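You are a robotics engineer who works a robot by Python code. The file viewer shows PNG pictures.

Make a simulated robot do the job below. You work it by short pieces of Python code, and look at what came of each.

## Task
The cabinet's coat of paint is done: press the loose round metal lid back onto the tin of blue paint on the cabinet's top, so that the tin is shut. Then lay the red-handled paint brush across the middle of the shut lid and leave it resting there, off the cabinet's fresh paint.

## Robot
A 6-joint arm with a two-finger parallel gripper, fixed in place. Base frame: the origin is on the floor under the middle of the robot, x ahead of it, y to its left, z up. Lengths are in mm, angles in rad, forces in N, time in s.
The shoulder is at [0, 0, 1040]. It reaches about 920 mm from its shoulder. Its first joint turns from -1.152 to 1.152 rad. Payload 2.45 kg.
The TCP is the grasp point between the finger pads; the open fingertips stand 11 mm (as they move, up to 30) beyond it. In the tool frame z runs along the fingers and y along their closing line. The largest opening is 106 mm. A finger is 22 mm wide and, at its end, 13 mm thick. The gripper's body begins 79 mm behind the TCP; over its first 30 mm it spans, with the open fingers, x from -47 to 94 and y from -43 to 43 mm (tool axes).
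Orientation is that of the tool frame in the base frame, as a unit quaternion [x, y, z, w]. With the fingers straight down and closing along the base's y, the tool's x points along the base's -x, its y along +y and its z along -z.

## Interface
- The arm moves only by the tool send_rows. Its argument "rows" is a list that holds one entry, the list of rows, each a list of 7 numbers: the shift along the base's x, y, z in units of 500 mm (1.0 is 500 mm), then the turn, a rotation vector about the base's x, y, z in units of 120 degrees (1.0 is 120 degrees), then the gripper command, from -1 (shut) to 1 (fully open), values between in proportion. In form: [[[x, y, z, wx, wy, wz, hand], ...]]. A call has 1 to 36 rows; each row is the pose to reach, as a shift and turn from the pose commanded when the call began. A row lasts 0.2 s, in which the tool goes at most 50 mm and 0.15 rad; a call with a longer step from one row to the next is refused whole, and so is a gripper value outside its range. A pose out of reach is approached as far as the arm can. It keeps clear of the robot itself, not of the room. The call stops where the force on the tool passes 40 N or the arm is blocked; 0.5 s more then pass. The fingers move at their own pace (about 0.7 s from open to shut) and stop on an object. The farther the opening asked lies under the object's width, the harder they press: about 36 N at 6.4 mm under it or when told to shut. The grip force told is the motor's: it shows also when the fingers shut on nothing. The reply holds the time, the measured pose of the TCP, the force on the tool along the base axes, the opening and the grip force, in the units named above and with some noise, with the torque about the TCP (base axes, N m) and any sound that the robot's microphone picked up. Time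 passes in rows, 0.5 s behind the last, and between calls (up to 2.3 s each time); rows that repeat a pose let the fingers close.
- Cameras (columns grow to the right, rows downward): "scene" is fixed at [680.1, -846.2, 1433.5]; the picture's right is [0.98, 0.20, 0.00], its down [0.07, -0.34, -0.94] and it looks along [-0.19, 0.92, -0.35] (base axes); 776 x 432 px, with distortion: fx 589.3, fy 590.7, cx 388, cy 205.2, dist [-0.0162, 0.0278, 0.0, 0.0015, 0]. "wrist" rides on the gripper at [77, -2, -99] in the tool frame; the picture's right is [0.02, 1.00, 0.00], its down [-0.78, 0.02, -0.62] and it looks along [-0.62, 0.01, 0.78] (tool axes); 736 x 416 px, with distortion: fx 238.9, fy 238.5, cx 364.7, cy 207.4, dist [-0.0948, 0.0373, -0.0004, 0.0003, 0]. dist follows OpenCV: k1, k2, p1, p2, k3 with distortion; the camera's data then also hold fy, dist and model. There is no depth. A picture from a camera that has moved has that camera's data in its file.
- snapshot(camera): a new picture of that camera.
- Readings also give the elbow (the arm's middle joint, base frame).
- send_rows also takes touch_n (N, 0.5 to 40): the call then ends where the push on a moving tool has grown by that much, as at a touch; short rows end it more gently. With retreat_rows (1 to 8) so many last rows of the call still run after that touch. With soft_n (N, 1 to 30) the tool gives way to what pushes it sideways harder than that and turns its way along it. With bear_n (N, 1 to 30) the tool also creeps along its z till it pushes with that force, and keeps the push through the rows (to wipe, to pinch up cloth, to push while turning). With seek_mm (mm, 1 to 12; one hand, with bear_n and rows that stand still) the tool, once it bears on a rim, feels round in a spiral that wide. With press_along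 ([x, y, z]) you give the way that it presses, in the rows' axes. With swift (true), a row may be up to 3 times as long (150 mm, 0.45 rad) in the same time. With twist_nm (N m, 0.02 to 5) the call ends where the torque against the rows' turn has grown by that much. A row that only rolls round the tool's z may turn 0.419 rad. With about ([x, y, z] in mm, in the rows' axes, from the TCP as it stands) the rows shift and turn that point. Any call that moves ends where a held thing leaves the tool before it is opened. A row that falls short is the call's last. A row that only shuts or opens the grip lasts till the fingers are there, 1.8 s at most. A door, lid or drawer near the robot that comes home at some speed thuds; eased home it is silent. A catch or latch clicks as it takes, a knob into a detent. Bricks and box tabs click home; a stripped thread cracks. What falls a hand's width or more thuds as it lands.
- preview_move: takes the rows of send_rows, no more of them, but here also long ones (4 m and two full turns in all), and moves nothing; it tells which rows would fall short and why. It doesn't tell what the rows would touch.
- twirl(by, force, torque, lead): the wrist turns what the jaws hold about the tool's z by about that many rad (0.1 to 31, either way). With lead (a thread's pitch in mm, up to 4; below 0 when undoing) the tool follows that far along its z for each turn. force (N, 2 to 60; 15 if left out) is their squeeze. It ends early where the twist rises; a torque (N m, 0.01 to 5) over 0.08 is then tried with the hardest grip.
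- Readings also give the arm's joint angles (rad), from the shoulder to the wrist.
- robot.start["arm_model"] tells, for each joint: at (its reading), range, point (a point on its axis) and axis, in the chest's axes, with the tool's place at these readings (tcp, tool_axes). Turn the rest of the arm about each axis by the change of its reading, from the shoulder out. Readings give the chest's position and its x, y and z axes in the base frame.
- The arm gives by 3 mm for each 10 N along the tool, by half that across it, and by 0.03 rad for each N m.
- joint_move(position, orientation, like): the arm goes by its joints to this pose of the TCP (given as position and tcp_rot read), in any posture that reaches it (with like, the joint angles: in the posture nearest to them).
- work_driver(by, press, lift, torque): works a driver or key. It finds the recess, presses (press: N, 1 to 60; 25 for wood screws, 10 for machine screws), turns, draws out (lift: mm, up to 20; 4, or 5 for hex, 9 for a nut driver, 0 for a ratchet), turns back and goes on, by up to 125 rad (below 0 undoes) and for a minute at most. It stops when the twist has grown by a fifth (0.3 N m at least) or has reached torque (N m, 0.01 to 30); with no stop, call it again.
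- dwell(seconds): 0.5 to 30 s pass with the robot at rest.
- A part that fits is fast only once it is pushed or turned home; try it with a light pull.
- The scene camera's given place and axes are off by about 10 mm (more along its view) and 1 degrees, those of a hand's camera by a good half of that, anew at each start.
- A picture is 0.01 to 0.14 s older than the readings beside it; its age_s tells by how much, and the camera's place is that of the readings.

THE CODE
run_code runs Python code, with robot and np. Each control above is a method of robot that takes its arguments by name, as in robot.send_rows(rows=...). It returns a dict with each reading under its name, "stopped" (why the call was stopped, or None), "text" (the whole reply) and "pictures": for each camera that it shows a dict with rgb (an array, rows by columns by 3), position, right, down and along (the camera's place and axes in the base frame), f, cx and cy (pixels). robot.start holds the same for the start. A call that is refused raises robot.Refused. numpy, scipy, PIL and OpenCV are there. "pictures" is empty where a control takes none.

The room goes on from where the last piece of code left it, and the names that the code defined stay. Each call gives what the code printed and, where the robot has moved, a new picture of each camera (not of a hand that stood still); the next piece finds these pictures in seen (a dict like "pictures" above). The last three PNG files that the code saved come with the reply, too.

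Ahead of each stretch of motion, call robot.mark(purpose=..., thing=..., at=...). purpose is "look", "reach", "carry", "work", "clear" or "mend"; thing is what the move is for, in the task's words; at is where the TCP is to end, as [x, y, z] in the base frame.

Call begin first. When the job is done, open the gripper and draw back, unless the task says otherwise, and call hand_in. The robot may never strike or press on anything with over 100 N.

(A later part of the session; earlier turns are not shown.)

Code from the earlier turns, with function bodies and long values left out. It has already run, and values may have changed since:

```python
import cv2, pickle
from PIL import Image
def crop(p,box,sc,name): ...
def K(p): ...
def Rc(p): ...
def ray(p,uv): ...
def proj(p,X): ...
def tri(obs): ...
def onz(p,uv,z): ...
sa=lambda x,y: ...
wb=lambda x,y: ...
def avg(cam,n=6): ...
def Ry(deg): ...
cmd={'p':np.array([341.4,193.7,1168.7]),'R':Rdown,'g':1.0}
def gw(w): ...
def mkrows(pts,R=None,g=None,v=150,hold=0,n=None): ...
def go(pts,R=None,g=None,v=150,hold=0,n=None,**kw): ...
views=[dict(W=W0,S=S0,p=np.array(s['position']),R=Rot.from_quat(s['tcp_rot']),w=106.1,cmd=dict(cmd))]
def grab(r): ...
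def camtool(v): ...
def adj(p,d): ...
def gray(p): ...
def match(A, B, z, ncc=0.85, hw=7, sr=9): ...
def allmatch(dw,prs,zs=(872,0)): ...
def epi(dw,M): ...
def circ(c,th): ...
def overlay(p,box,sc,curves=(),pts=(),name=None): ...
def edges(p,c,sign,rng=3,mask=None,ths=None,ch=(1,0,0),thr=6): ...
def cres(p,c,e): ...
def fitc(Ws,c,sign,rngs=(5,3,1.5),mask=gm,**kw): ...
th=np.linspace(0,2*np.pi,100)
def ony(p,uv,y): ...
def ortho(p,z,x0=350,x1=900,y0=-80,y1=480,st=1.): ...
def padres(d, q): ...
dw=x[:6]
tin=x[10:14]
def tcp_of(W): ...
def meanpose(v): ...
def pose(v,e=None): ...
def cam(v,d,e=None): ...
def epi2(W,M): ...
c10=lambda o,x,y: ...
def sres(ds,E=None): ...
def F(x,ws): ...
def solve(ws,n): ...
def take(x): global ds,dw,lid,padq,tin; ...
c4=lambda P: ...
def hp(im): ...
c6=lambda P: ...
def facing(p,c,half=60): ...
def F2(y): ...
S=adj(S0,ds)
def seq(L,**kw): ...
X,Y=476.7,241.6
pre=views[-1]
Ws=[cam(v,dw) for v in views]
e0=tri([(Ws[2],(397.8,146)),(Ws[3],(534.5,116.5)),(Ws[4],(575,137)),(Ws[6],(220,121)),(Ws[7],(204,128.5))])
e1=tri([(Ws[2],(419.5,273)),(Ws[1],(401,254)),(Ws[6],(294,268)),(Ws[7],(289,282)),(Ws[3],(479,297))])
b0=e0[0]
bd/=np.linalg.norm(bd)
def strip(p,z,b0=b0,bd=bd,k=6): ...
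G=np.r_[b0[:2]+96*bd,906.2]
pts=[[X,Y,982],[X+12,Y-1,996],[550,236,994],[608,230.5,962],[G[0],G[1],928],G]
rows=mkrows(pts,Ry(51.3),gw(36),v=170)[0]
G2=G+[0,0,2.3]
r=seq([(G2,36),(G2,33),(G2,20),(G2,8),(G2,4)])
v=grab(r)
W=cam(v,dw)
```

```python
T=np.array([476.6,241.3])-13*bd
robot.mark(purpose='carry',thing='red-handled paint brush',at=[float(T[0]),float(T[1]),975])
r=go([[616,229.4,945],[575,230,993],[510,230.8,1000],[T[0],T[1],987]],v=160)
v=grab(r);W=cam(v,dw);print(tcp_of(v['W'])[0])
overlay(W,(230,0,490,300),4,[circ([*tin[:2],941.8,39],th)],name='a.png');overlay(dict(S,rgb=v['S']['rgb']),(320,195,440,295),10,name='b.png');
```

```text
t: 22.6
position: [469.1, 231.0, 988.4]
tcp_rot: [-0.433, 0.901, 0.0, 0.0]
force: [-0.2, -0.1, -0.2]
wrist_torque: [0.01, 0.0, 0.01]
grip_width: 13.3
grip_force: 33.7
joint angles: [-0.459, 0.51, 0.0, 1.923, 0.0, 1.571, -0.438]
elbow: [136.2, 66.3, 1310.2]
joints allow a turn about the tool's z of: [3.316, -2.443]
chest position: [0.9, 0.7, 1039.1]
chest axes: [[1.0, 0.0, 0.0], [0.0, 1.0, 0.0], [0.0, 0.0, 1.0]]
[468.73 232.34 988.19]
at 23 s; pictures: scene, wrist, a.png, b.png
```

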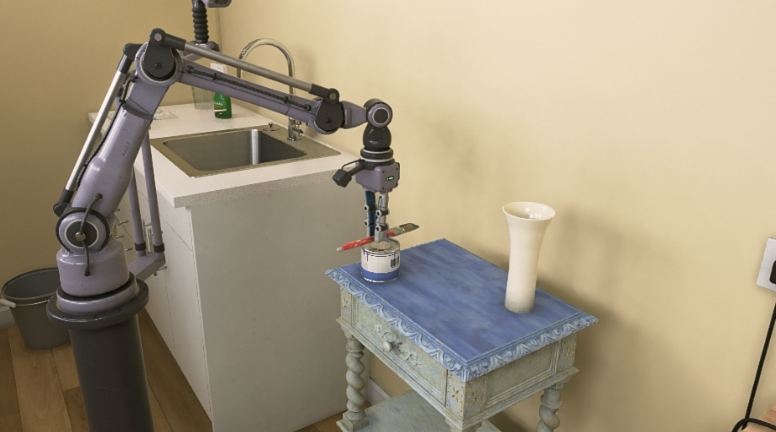

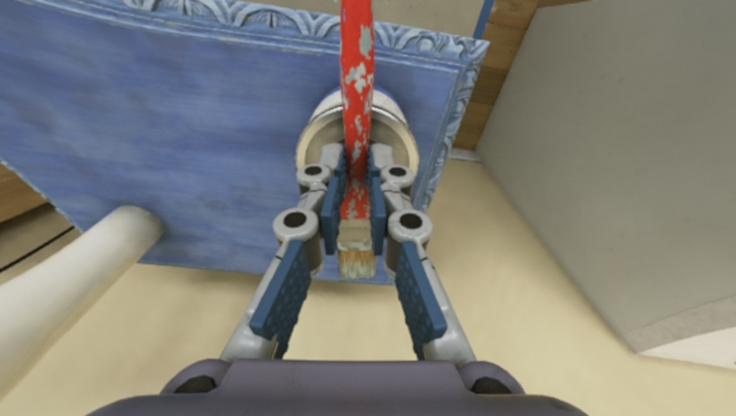

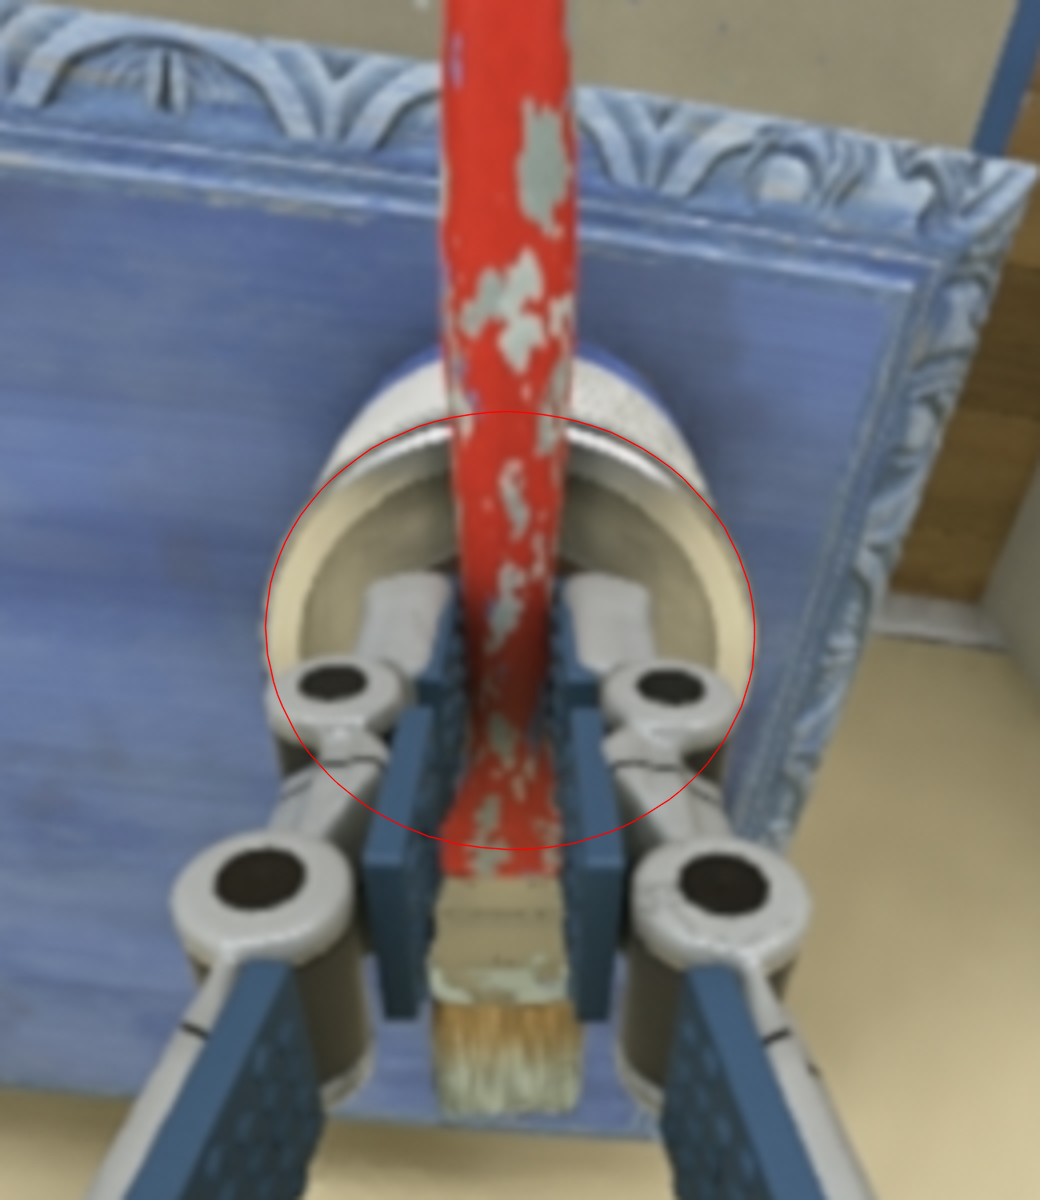

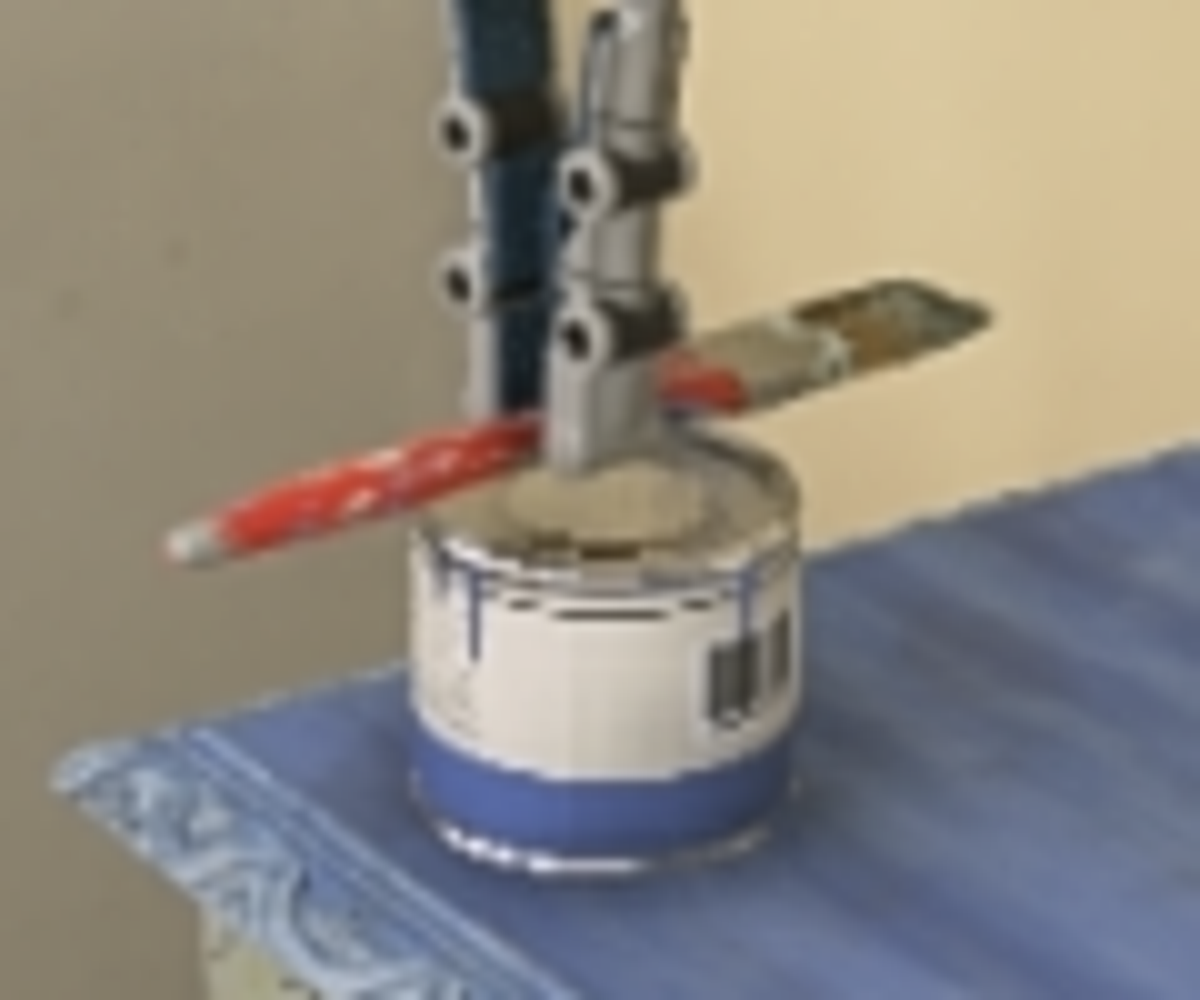

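```python
r=go([[T[0],T[1],972.5]],v=25,touch_n=3)
v=grab(r);v['nocmd']=True;W=cam(v,dw);print(tcp_of(v['W'])[0])
overlay(W,(230,0,490,300),4,[circ([*tin[:2],941.8,39],th)],name='a.png');overlay(dict(S,rgb=v['S']['rgb']),(320,195,440,295),10,name='b.png');
```

```text
t: 24.2
position: [468.4, 231.7, 976.0]
tcp_rot: [-0.433, 0.901, 0.0, 0.0]
force: [-0.3, 0.1, -0.7]
wrist_torque: [-0.01, -0.01, 0.0]
grip_width: 13.3
grip_force: 34.5
joint angles: [-0.459, 0.522, 0.0, 1.957, 0.0, 1.571, -0.438]
elbow: [141.3, 69.4, 1313.1]
joints allow a turn about the tool's z of: [3.316, -2.443]
chest position: [0.9, 0.7, 1039.1]
chest axes: [[1.0, 0.0, 0.0], [0.0, 1.0, 0.0], [0.0, 0.0, 1.0]]
stopped in row 5: the force on the tool changed by as much as was asked; the commanded pose now lies on the row's line, as far along as the tool got
[467.45 230.6  976.53]
at 24 s; pictures: scene, wrist, a.png, b.png
```

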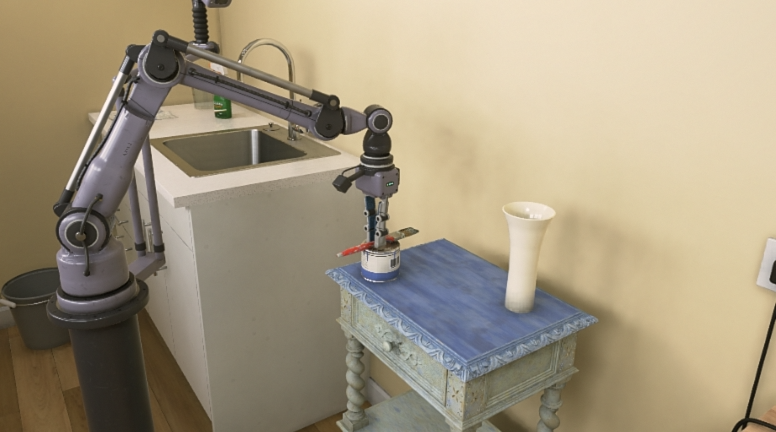

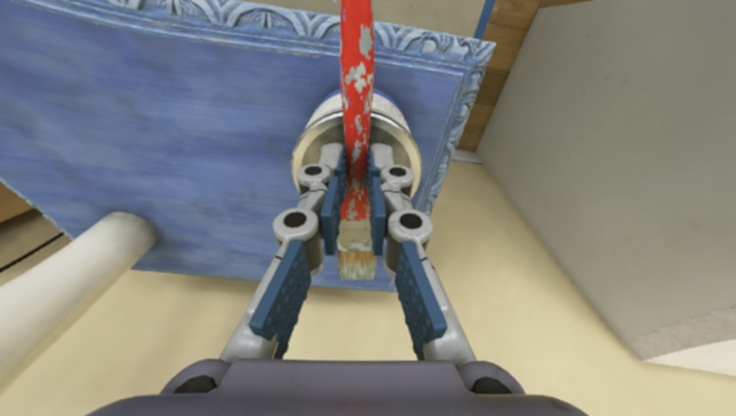

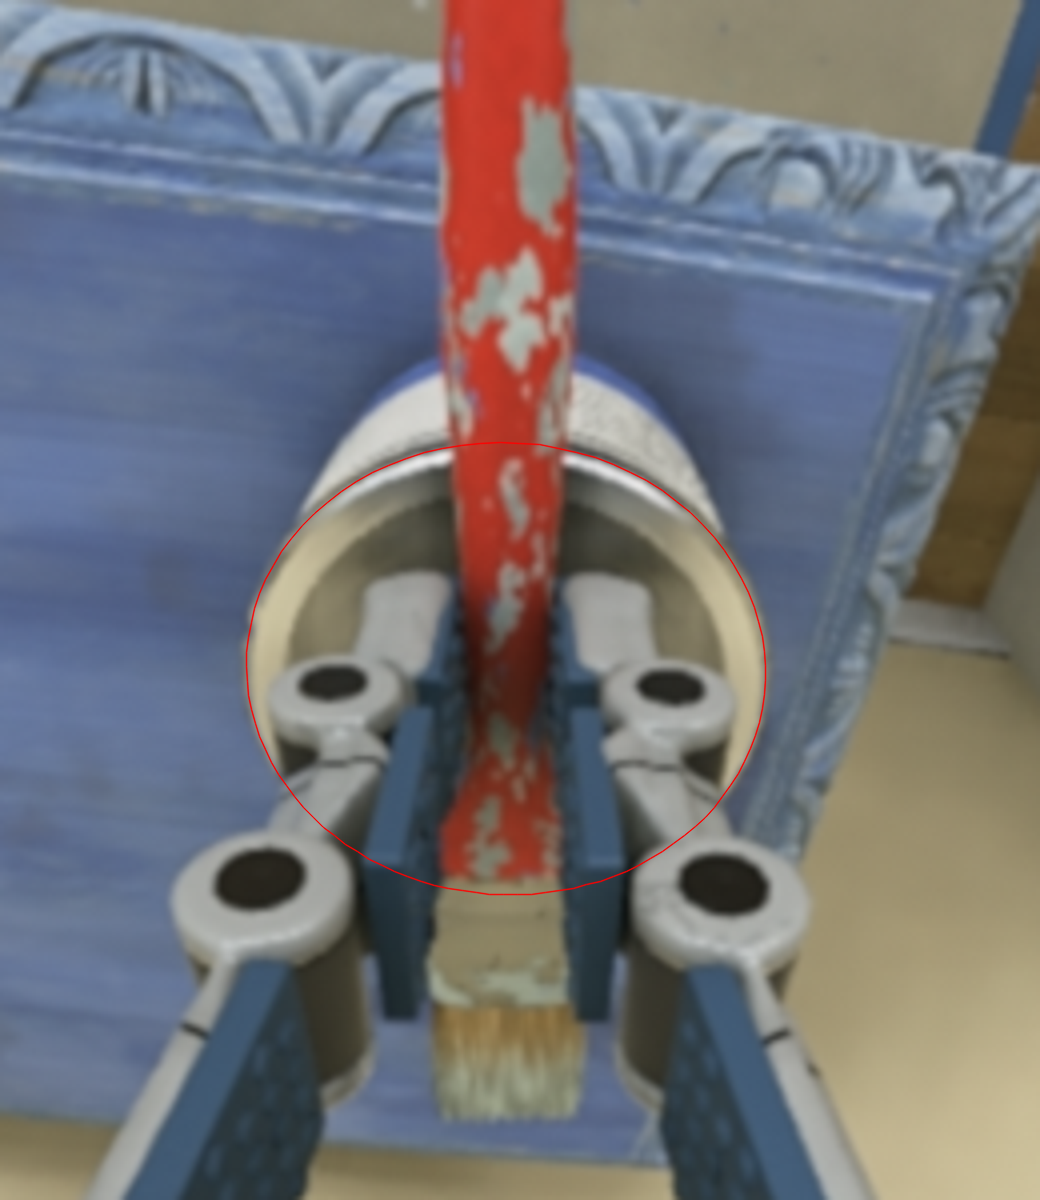

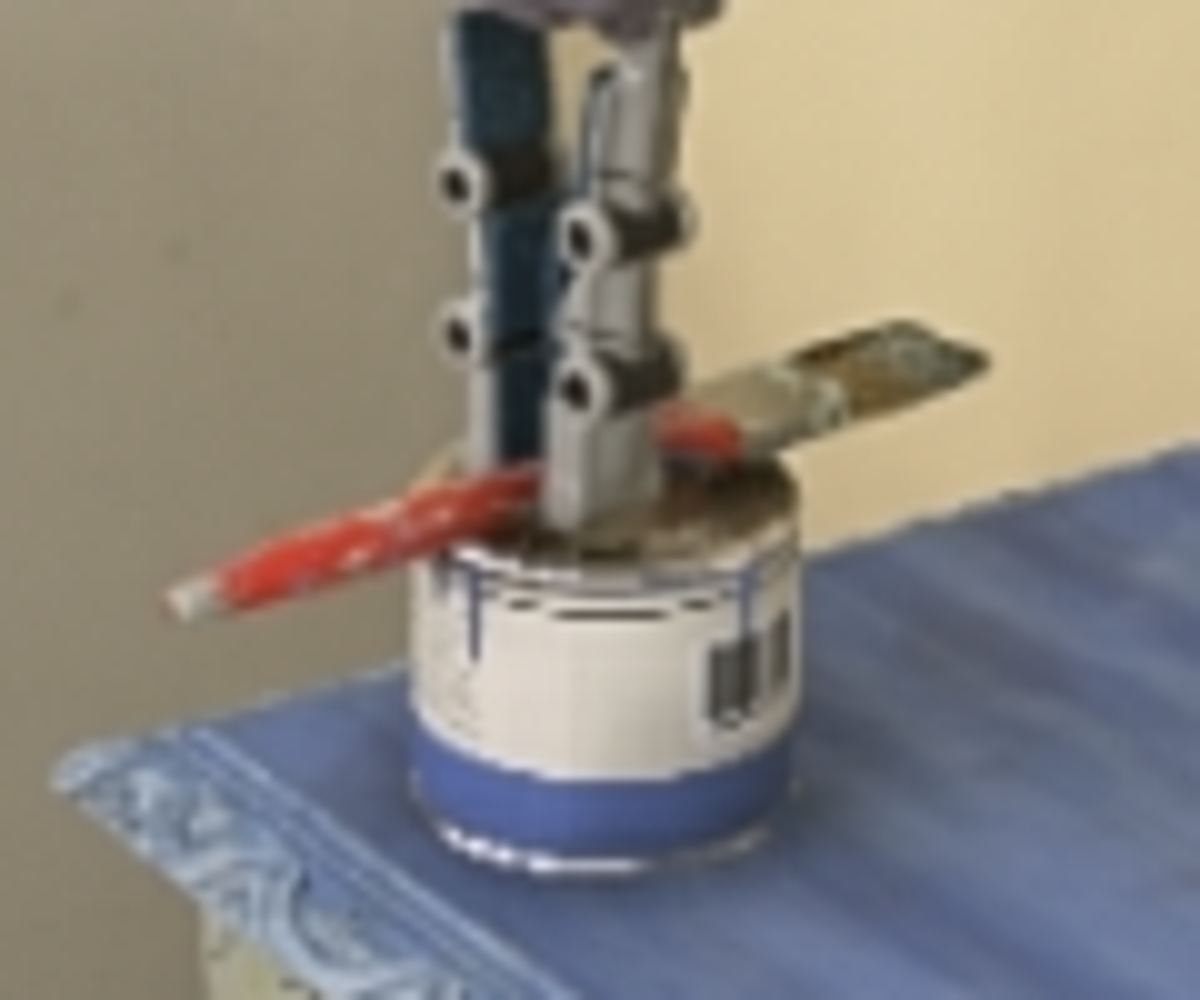

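```python
cmd['p']=np.array([T[0],T[1],976.0])
robot.mark(purpose='clear',thing='red-handled paint brush',at=[float(T[0]),float(T[1]),1080])
P=lambda z:[T[0],T[1],z]
r=seq([(P(975.3),11),(P(975.3),17),(P(975.3),26),(P(976),36),(P(982),42),(P(998),52),(P(1022),75),(P(1048),100),(P(1070),106),(P(1080),106)])
v=grab(r);W=cam(v,dw);print(tcp_of(v['W'])[0])
overlay(W,(270,10,450,220),6,[circ([*tin[:2],941.8,39],th)],[proj(W,[*tin[:2],948])],name='a.png');overlay(dict(S,rgb=v['S']['rgb']),(320,195,440,295),10,name='b.png');
Image.fromarray(strip(W,948,b0=tin[:2]-109*bd)).save('c.png')
```

```text
t: 27.3
position: [468.8, 231.8, 1079.1]
tcp_rot: [-0.433, 0.901, 0.0, -0.001]
force: [-0.1, -0.4, -0.7]
wrist_torque: [0.01, 0.0, 0.01]
grip_width: 105.6
grip_force: 0.0
joint angles: [-0.459, 0.449, 0.0, 1.625, 0.0, 1.573, -0.438]
elbow: [122.4, 62.0, 1321.9]
joints allow a turn about the tool's z of: [3.316, -2.443]
chest position: [0.9, 0.7, 1039.1]
chest axes: [[1.0, 0.0, 0.0], [0.0, 1.0, 0.0], [0.0, 0.0, 1.0]]
[ 468.94  231.74 1079.63]
at 27 s; pictures: scene, wrist, a.png, b.png, c.png
```

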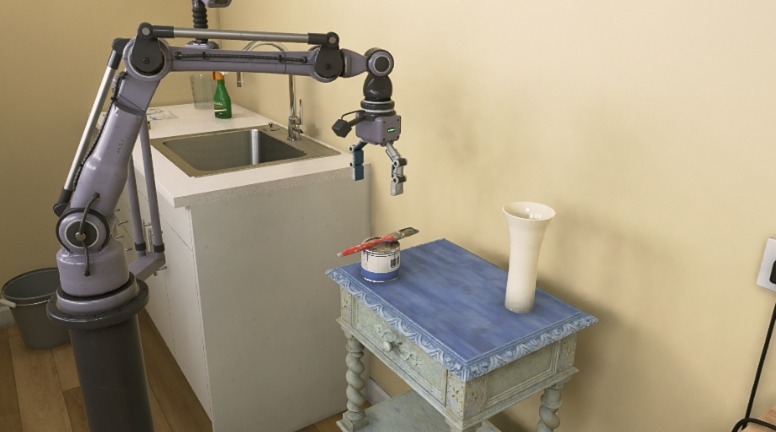

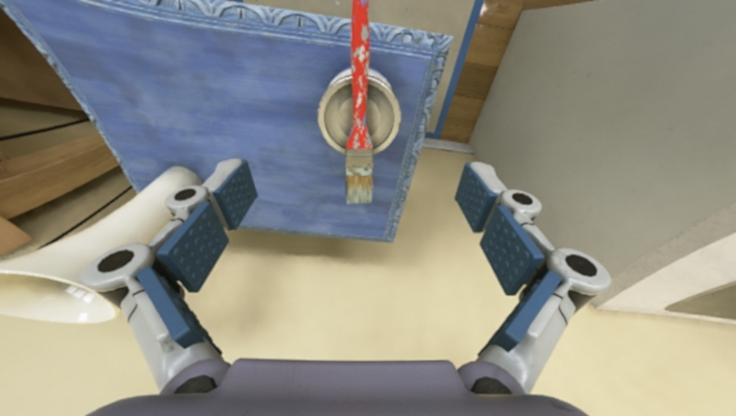

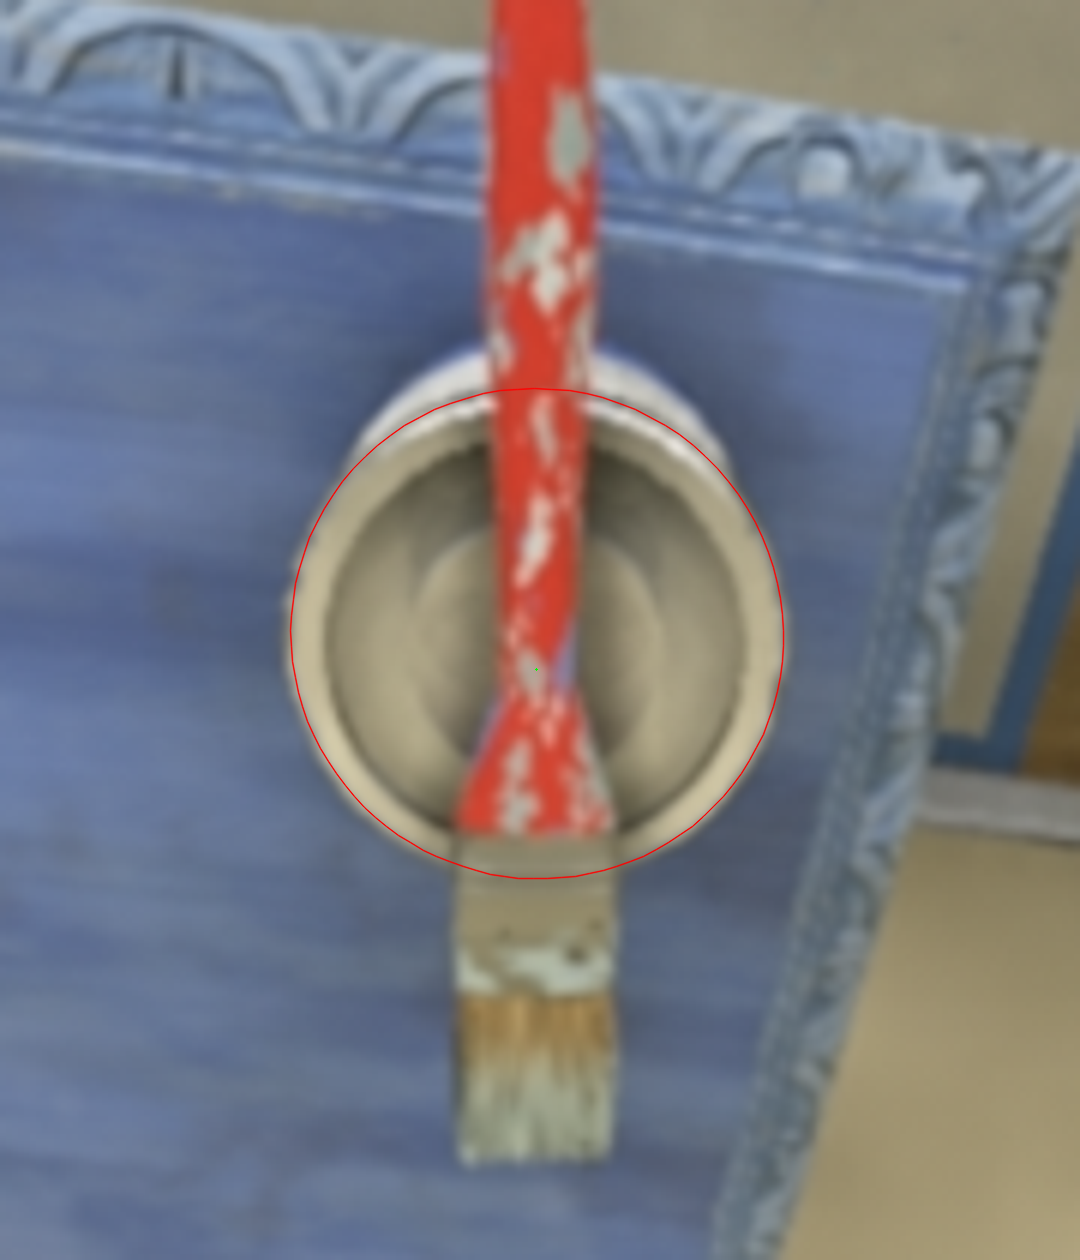

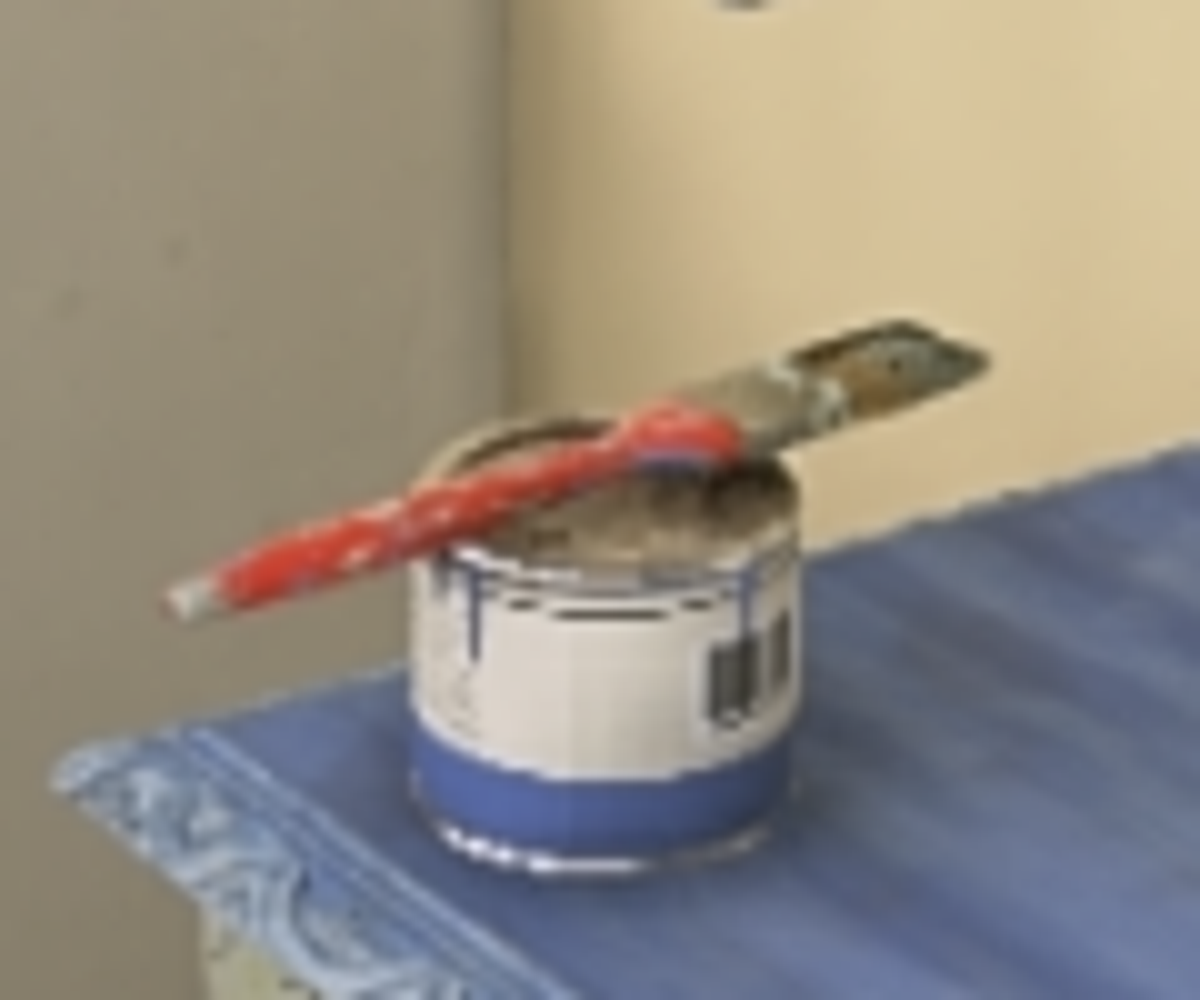

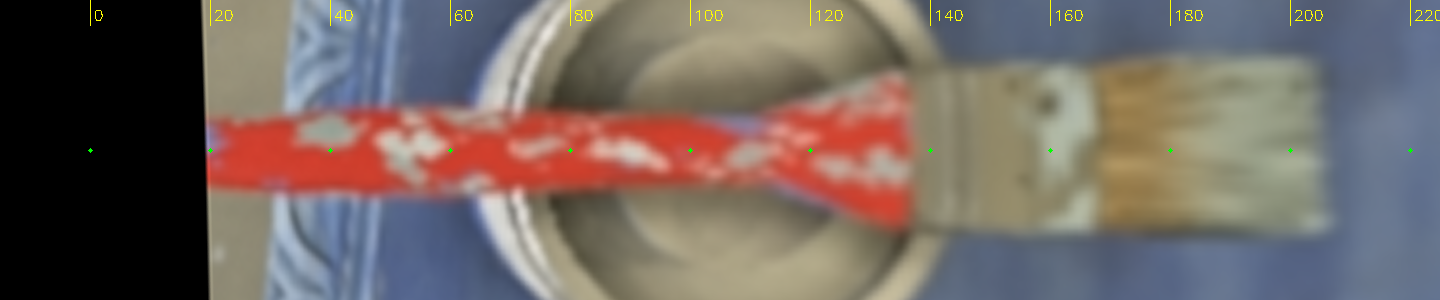

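Request:
hand_in()

```text
Handed in.
```

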